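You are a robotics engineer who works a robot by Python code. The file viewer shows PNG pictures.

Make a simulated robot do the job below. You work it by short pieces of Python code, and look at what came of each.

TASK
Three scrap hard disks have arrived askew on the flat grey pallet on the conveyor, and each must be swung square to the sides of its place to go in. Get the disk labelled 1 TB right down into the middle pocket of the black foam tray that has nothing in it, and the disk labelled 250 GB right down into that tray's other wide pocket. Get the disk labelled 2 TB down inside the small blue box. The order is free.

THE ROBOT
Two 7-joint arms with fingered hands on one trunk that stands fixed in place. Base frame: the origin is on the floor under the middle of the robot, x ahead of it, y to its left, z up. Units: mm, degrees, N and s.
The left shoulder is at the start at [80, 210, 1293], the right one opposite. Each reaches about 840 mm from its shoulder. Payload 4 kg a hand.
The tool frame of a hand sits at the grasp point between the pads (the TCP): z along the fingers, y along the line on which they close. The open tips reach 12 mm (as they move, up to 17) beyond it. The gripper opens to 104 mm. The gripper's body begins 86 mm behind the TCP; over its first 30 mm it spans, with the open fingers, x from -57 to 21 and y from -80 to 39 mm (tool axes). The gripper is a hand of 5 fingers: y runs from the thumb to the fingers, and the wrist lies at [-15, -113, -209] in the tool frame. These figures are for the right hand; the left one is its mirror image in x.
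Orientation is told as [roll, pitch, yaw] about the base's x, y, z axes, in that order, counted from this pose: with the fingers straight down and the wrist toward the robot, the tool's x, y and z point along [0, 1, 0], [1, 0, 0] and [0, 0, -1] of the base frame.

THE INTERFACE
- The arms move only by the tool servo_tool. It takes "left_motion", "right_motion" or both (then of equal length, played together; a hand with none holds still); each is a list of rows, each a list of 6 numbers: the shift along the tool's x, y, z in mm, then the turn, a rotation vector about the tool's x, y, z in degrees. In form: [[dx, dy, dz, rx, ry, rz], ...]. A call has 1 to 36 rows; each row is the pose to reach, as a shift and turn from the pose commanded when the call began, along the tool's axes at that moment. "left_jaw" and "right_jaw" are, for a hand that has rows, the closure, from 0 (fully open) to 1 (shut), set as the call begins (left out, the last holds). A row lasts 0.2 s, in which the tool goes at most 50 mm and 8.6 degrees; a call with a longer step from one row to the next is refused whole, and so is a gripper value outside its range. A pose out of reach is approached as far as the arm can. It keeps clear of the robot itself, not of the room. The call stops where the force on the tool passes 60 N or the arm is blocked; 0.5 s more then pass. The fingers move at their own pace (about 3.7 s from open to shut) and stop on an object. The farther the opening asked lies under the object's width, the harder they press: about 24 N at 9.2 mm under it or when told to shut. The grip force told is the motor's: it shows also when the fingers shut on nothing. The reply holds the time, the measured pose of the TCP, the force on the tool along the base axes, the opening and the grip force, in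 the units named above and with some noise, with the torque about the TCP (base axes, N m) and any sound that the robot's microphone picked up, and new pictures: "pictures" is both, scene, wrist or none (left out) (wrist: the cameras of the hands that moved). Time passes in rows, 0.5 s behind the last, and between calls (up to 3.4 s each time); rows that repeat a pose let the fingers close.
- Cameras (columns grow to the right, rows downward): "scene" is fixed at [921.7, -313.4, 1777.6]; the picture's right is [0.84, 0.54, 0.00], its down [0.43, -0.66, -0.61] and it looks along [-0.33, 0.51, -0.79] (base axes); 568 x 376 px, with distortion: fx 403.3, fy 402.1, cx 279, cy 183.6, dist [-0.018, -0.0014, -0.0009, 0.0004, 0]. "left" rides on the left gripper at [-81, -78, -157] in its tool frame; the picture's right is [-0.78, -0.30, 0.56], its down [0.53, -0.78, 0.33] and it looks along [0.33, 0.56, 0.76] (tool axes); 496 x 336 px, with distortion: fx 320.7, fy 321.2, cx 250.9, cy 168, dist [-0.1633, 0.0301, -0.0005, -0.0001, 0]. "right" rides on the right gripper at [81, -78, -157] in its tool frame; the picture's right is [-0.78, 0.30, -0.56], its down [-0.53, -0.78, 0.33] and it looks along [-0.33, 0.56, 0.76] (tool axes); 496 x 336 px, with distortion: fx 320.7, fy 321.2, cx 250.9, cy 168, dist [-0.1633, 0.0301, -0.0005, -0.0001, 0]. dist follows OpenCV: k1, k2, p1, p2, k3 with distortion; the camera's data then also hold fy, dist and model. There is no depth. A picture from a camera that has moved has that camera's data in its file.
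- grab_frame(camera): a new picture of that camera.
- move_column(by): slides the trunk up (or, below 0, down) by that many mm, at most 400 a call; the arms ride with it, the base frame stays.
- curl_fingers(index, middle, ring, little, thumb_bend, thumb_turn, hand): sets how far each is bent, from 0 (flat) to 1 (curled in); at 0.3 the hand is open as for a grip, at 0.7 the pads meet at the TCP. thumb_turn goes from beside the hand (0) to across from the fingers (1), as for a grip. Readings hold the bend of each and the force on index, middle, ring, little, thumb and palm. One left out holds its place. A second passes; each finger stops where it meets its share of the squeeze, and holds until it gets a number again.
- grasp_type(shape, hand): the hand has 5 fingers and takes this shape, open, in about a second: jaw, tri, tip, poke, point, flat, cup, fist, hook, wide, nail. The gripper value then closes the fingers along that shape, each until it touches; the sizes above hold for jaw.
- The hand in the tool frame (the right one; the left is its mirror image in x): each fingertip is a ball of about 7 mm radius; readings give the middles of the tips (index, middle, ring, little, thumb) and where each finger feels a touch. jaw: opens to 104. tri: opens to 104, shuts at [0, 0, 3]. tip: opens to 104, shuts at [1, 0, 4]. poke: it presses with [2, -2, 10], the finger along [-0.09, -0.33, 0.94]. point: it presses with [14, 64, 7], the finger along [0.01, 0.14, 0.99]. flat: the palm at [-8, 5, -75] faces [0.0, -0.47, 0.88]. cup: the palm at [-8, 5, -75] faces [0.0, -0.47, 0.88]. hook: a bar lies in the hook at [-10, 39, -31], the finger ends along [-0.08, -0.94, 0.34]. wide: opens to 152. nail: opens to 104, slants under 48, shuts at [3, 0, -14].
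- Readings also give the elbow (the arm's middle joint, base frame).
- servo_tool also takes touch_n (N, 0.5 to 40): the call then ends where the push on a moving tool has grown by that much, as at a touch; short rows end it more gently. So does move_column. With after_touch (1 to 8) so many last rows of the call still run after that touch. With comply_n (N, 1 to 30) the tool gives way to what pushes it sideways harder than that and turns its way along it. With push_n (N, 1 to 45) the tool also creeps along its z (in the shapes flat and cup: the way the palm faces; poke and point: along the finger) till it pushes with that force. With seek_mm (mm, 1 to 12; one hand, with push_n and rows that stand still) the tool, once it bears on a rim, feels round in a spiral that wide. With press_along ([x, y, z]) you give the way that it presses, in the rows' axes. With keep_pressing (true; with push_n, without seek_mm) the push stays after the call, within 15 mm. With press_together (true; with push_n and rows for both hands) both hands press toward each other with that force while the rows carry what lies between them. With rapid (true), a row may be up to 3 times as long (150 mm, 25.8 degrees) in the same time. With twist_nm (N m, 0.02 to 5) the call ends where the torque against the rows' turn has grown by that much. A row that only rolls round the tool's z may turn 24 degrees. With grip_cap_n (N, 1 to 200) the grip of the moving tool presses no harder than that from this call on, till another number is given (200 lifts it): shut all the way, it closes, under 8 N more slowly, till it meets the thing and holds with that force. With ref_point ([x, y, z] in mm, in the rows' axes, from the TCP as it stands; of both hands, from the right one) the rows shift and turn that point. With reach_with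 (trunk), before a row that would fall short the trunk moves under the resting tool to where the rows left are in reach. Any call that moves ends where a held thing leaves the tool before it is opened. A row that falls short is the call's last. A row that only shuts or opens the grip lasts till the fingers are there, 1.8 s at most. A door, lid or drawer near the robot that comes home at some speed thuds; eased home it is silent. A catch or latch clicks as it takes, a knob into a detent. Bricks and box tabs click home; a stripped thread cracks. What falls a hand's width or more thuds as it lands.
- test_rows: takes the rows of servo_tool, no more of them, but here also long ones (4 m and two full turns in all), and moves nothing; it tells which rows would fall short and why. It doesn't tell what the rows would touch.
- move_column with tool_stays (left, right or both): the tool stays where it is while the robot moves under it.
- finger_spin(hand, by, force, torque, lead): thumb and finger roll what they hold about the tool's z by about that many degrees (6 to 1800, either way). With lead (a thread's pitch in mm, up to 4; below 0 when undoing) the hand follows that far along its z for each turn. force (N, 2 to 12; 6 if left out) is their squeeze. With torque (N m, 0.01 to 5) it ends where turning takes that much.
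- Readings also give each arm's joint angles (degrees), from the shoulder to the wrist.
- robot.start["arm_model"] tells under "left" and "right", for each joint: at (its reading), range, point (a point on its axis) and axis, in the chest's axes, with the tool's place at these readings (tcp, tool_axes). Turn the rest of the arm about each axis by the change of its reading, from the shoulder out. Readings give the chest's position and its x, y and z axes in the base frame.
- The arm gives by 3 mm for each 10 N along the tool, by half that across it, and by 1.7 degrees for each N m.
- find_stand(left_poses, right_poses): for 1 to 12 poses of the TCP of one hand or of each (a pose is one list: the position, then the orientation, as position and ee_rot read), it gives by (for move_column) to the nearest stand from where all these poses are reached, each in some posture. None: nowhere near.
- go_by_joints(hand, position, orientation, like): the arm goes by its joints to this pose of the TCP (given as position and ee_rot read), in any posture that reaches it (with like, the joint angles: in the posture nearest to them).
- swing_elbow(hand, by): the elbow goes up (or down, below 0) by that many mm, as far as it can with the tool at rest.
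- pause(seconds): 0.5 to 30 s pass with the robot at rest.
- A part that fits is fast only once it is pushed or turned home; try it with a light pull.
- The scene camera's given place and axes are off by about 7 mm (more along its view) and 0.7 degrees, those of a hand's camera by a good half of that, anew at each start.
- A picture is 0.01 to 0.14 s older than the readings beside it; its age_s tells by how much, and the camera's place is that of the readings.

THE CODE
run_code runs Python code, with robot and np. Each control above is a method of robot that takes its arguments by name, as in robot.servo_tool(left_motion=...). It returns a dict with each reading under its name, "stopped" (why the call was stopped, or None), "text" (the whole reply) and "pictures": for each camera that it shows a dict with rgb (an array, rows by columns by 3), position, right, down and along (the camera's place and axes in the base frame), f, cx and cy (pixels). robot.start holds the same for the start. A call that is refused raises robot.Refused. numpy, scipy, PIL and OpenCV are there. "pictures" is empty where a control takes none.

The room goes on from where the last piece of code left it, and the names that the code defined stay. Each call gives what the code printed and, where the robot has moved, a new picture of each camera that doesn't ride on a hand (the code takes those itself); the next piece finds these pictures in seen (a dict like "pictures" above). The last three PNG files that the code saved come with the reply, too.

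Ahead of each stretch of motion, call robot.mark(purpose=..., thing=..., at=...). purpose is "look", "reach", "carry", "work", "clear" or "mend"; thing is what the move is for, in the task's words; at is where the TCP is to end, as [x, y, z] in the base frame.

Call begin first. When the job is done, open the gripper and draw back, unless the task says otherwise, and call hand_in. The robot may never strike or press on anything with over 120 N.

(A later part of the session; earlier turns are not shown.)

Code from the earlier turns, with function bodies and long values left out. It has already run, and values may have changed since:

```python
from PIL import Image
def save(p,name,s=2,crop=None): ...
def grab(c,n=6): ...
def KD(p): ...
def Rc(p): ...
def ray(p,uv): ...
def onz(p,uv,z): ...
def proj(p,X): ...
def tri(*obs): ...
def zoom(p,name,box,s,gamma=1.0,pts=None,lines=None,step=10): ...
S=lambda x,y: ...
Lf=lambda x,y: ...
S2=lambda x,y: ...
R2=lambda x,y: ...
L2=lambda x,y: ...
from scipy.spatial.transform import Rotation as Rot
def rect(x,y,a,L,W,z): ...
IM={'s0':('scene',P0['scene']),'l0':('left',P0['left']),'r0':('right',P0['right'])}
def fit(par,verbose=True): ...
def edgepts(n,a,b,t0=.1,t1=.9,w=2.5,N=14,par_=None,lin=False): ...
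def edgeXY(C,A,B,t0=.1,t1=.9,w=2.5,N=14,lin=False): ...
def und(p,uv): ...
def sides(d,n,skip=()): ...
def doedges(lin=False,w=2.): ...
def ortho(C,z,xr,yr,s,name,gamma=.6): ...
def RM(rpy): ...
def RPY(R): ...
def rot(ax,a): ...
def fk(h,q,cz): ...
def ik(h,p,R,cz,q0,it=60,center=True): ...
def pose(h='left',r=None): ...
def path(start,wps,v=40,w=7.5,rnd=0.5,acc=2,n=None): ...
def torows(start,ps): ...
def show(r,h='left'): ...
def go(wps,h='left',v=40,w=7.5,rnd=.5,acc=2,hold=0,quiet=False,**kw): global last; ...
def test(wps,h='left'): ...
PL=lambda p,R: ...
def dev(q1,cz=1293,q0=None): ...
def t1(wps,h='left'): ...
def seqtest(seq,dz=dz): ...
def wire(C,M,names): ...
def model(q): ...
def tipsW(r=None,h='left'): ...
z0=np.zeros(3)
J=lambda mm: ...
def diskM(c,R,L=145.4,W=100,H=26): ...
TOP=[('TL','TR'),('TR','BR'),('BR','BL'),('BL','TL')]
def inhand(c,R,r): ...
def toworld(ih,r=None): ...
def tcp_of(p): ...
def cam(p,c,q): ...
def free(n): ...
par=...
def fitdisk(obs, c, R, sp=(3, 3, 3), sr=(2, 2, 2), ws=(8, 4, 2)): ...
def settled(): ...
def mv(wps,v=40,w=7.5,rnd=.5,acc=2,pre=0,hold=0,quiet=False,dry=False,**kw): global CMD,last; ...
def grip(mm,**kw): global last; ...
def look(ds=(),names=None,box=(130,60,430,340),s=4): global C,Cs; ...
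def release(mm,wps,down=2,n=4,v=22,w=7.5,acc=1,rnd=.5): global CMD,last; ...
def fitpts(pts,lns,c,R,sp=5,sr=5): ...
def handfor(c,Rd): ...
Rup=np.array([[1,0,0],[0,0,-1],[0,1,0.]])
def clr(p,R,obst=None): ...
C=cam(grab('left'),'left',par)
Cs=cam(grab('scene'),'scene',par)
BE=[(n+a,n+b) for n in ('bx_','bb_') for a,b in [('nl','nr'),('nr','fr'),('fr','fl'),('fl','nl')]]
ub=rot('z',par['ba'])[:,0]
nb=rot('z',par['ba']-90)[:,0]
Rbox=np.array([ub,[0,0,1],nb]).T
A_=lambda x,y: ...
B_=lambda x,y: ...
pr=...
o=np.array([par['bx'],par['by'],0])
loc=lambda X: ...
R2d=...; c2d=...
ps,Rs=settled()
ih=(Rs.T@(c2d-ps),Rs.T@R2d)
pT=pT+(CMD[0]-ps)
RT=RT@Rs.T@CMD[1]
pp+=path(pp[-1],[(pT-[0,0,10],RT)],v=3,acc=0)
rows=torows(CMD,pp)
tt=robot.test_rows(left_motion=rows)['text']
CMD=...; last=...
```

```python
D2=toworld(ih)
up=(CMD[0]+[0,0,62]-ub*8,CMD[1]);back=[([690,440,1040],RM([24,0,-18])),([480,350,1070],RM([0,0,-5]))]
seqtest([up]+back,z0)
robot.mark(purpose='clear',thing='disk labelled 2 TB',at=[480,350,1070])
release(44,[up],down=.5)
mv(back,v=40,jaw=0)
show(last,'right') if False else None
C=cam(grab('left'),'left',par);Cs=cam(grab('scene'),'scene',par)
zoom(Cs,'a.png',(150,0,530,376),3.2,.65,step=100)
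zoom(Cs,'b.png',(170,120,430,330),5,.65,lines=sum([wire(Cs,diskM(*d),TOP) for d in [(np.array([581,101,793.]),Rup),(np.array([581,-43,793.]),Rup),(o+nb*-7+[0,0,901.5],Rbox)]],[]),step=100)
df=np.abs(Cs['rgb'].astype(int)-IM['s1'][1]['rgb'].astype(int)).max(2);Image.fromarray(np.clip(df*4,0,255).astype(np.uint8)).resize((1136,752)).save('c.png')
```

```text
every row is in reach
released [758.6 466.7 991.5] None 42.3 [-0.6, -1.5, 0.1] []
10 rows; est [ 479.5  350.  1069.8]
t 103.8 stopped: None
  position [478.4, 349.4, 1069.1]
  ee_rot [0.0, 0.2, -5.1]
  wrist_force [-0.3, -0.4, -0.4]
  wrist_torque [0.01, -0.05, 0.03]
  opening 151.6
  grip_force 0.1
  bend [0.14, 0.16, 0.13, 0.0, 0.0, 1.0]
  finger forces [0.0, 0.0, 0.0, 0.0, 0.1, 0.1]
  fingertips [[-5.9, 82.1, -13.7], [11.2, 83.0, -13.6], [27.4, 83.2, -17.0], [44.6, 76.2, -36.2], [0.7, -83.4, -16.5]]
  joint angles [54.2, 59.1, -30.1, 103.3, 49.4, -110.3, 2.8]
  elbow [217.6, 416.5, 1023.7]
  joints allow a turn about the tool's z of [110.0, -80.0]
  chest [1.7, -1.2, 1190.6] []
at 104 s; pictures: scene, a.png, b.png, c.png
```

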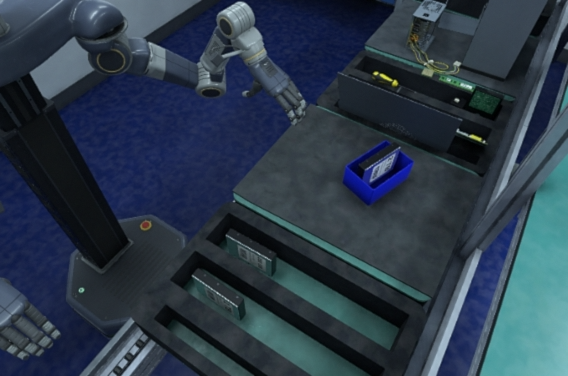

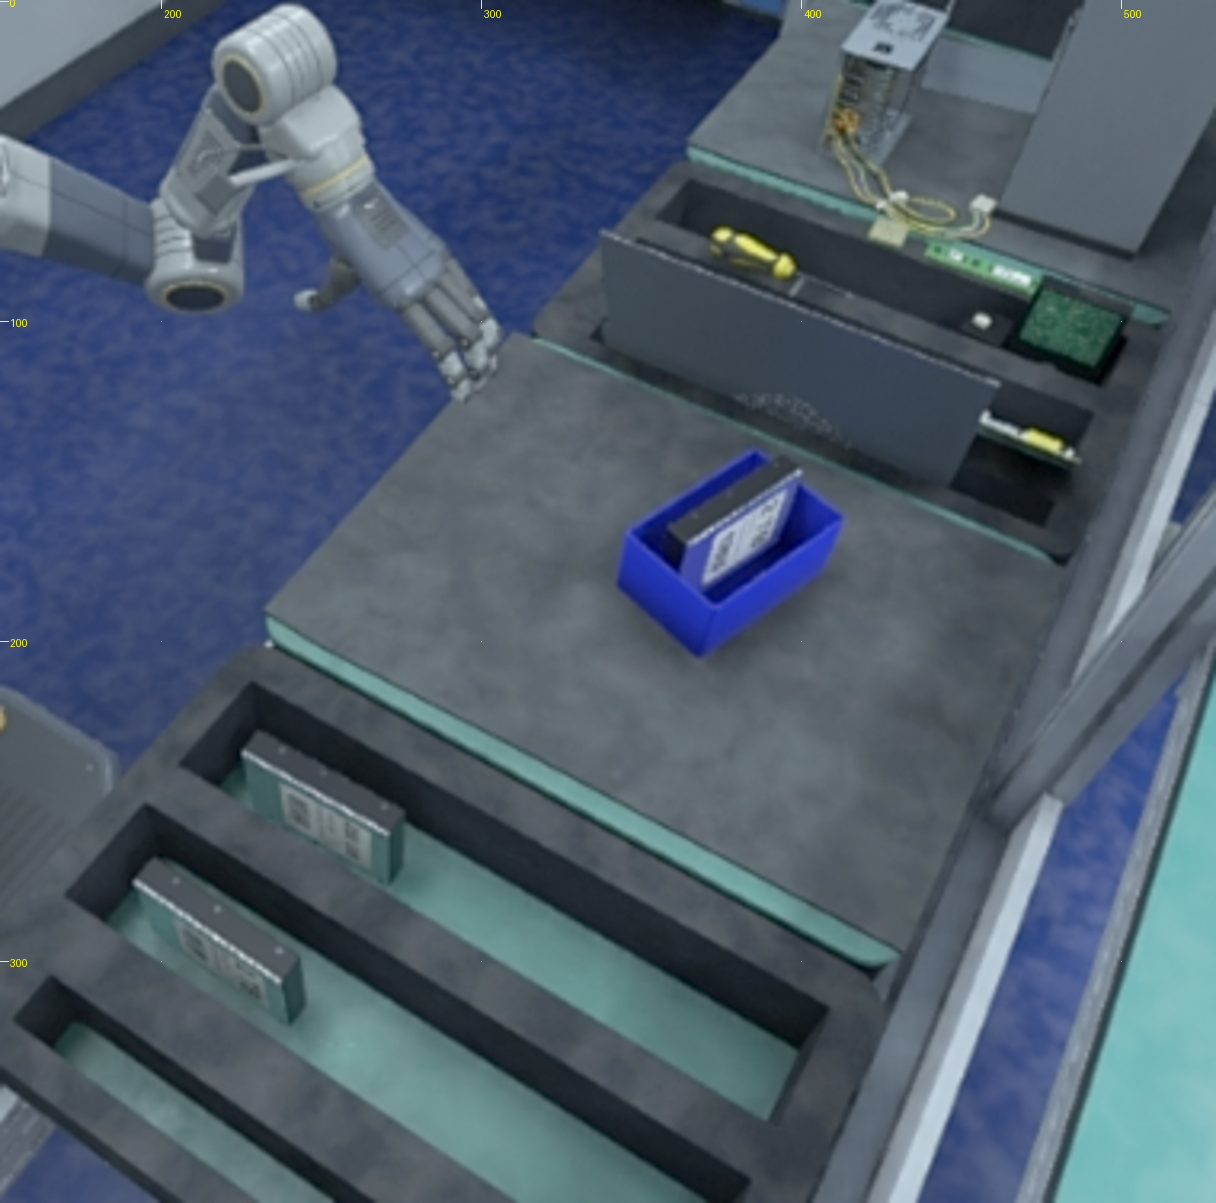

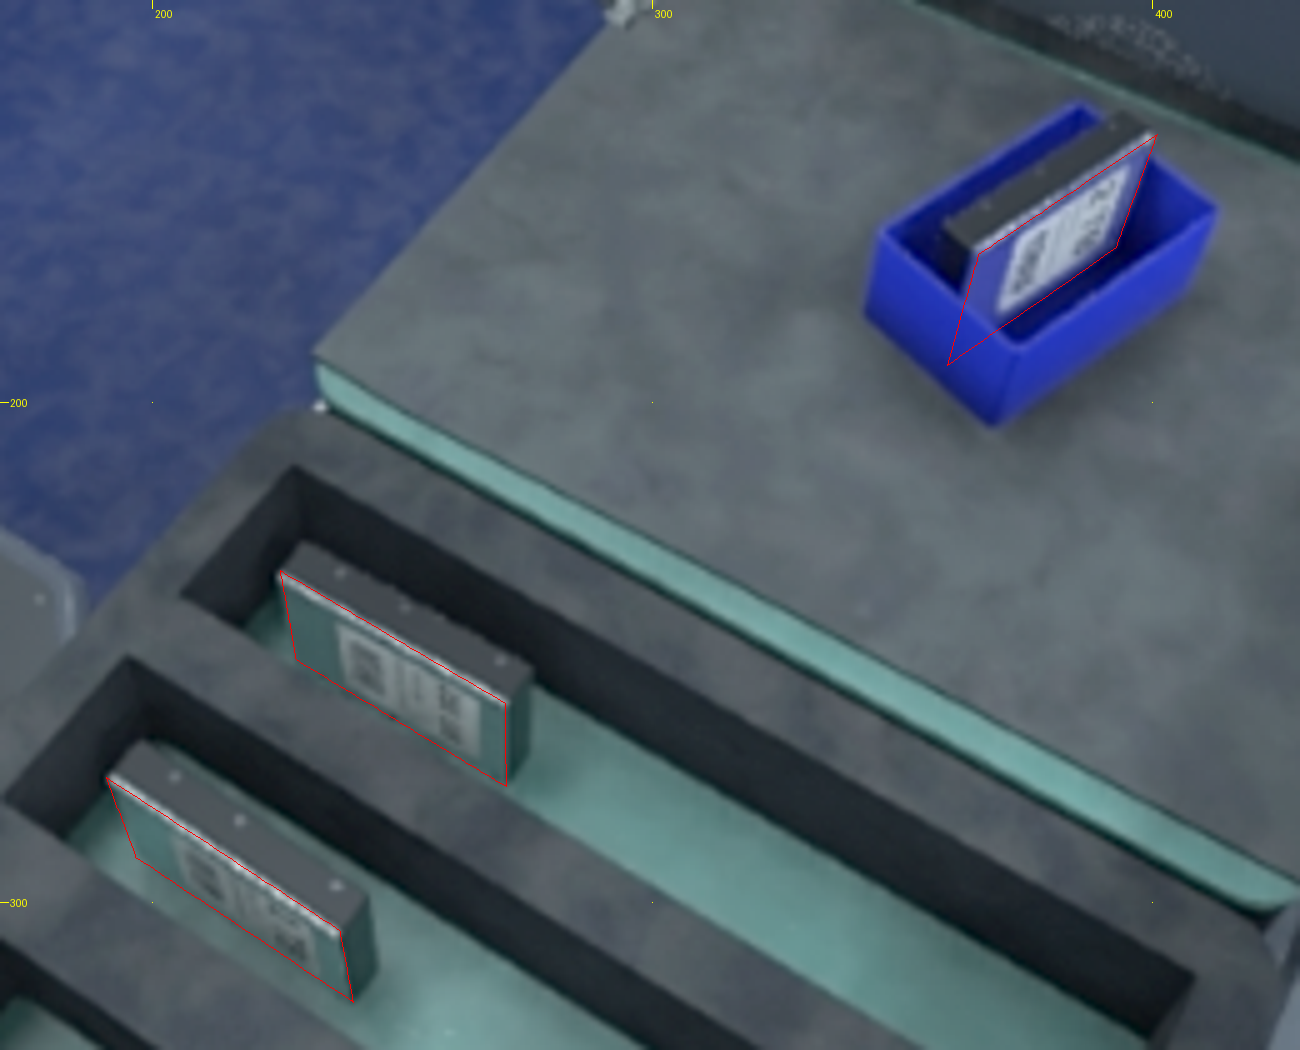

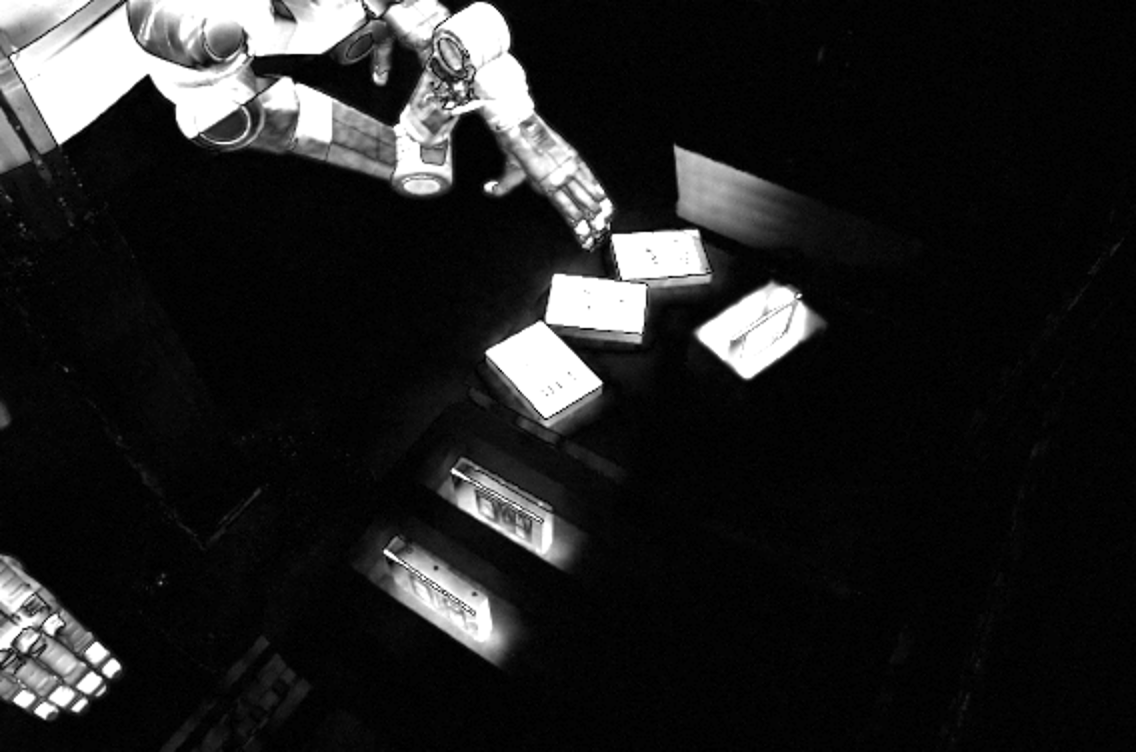

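Request:
hand_in()

```text
Handed in.
```

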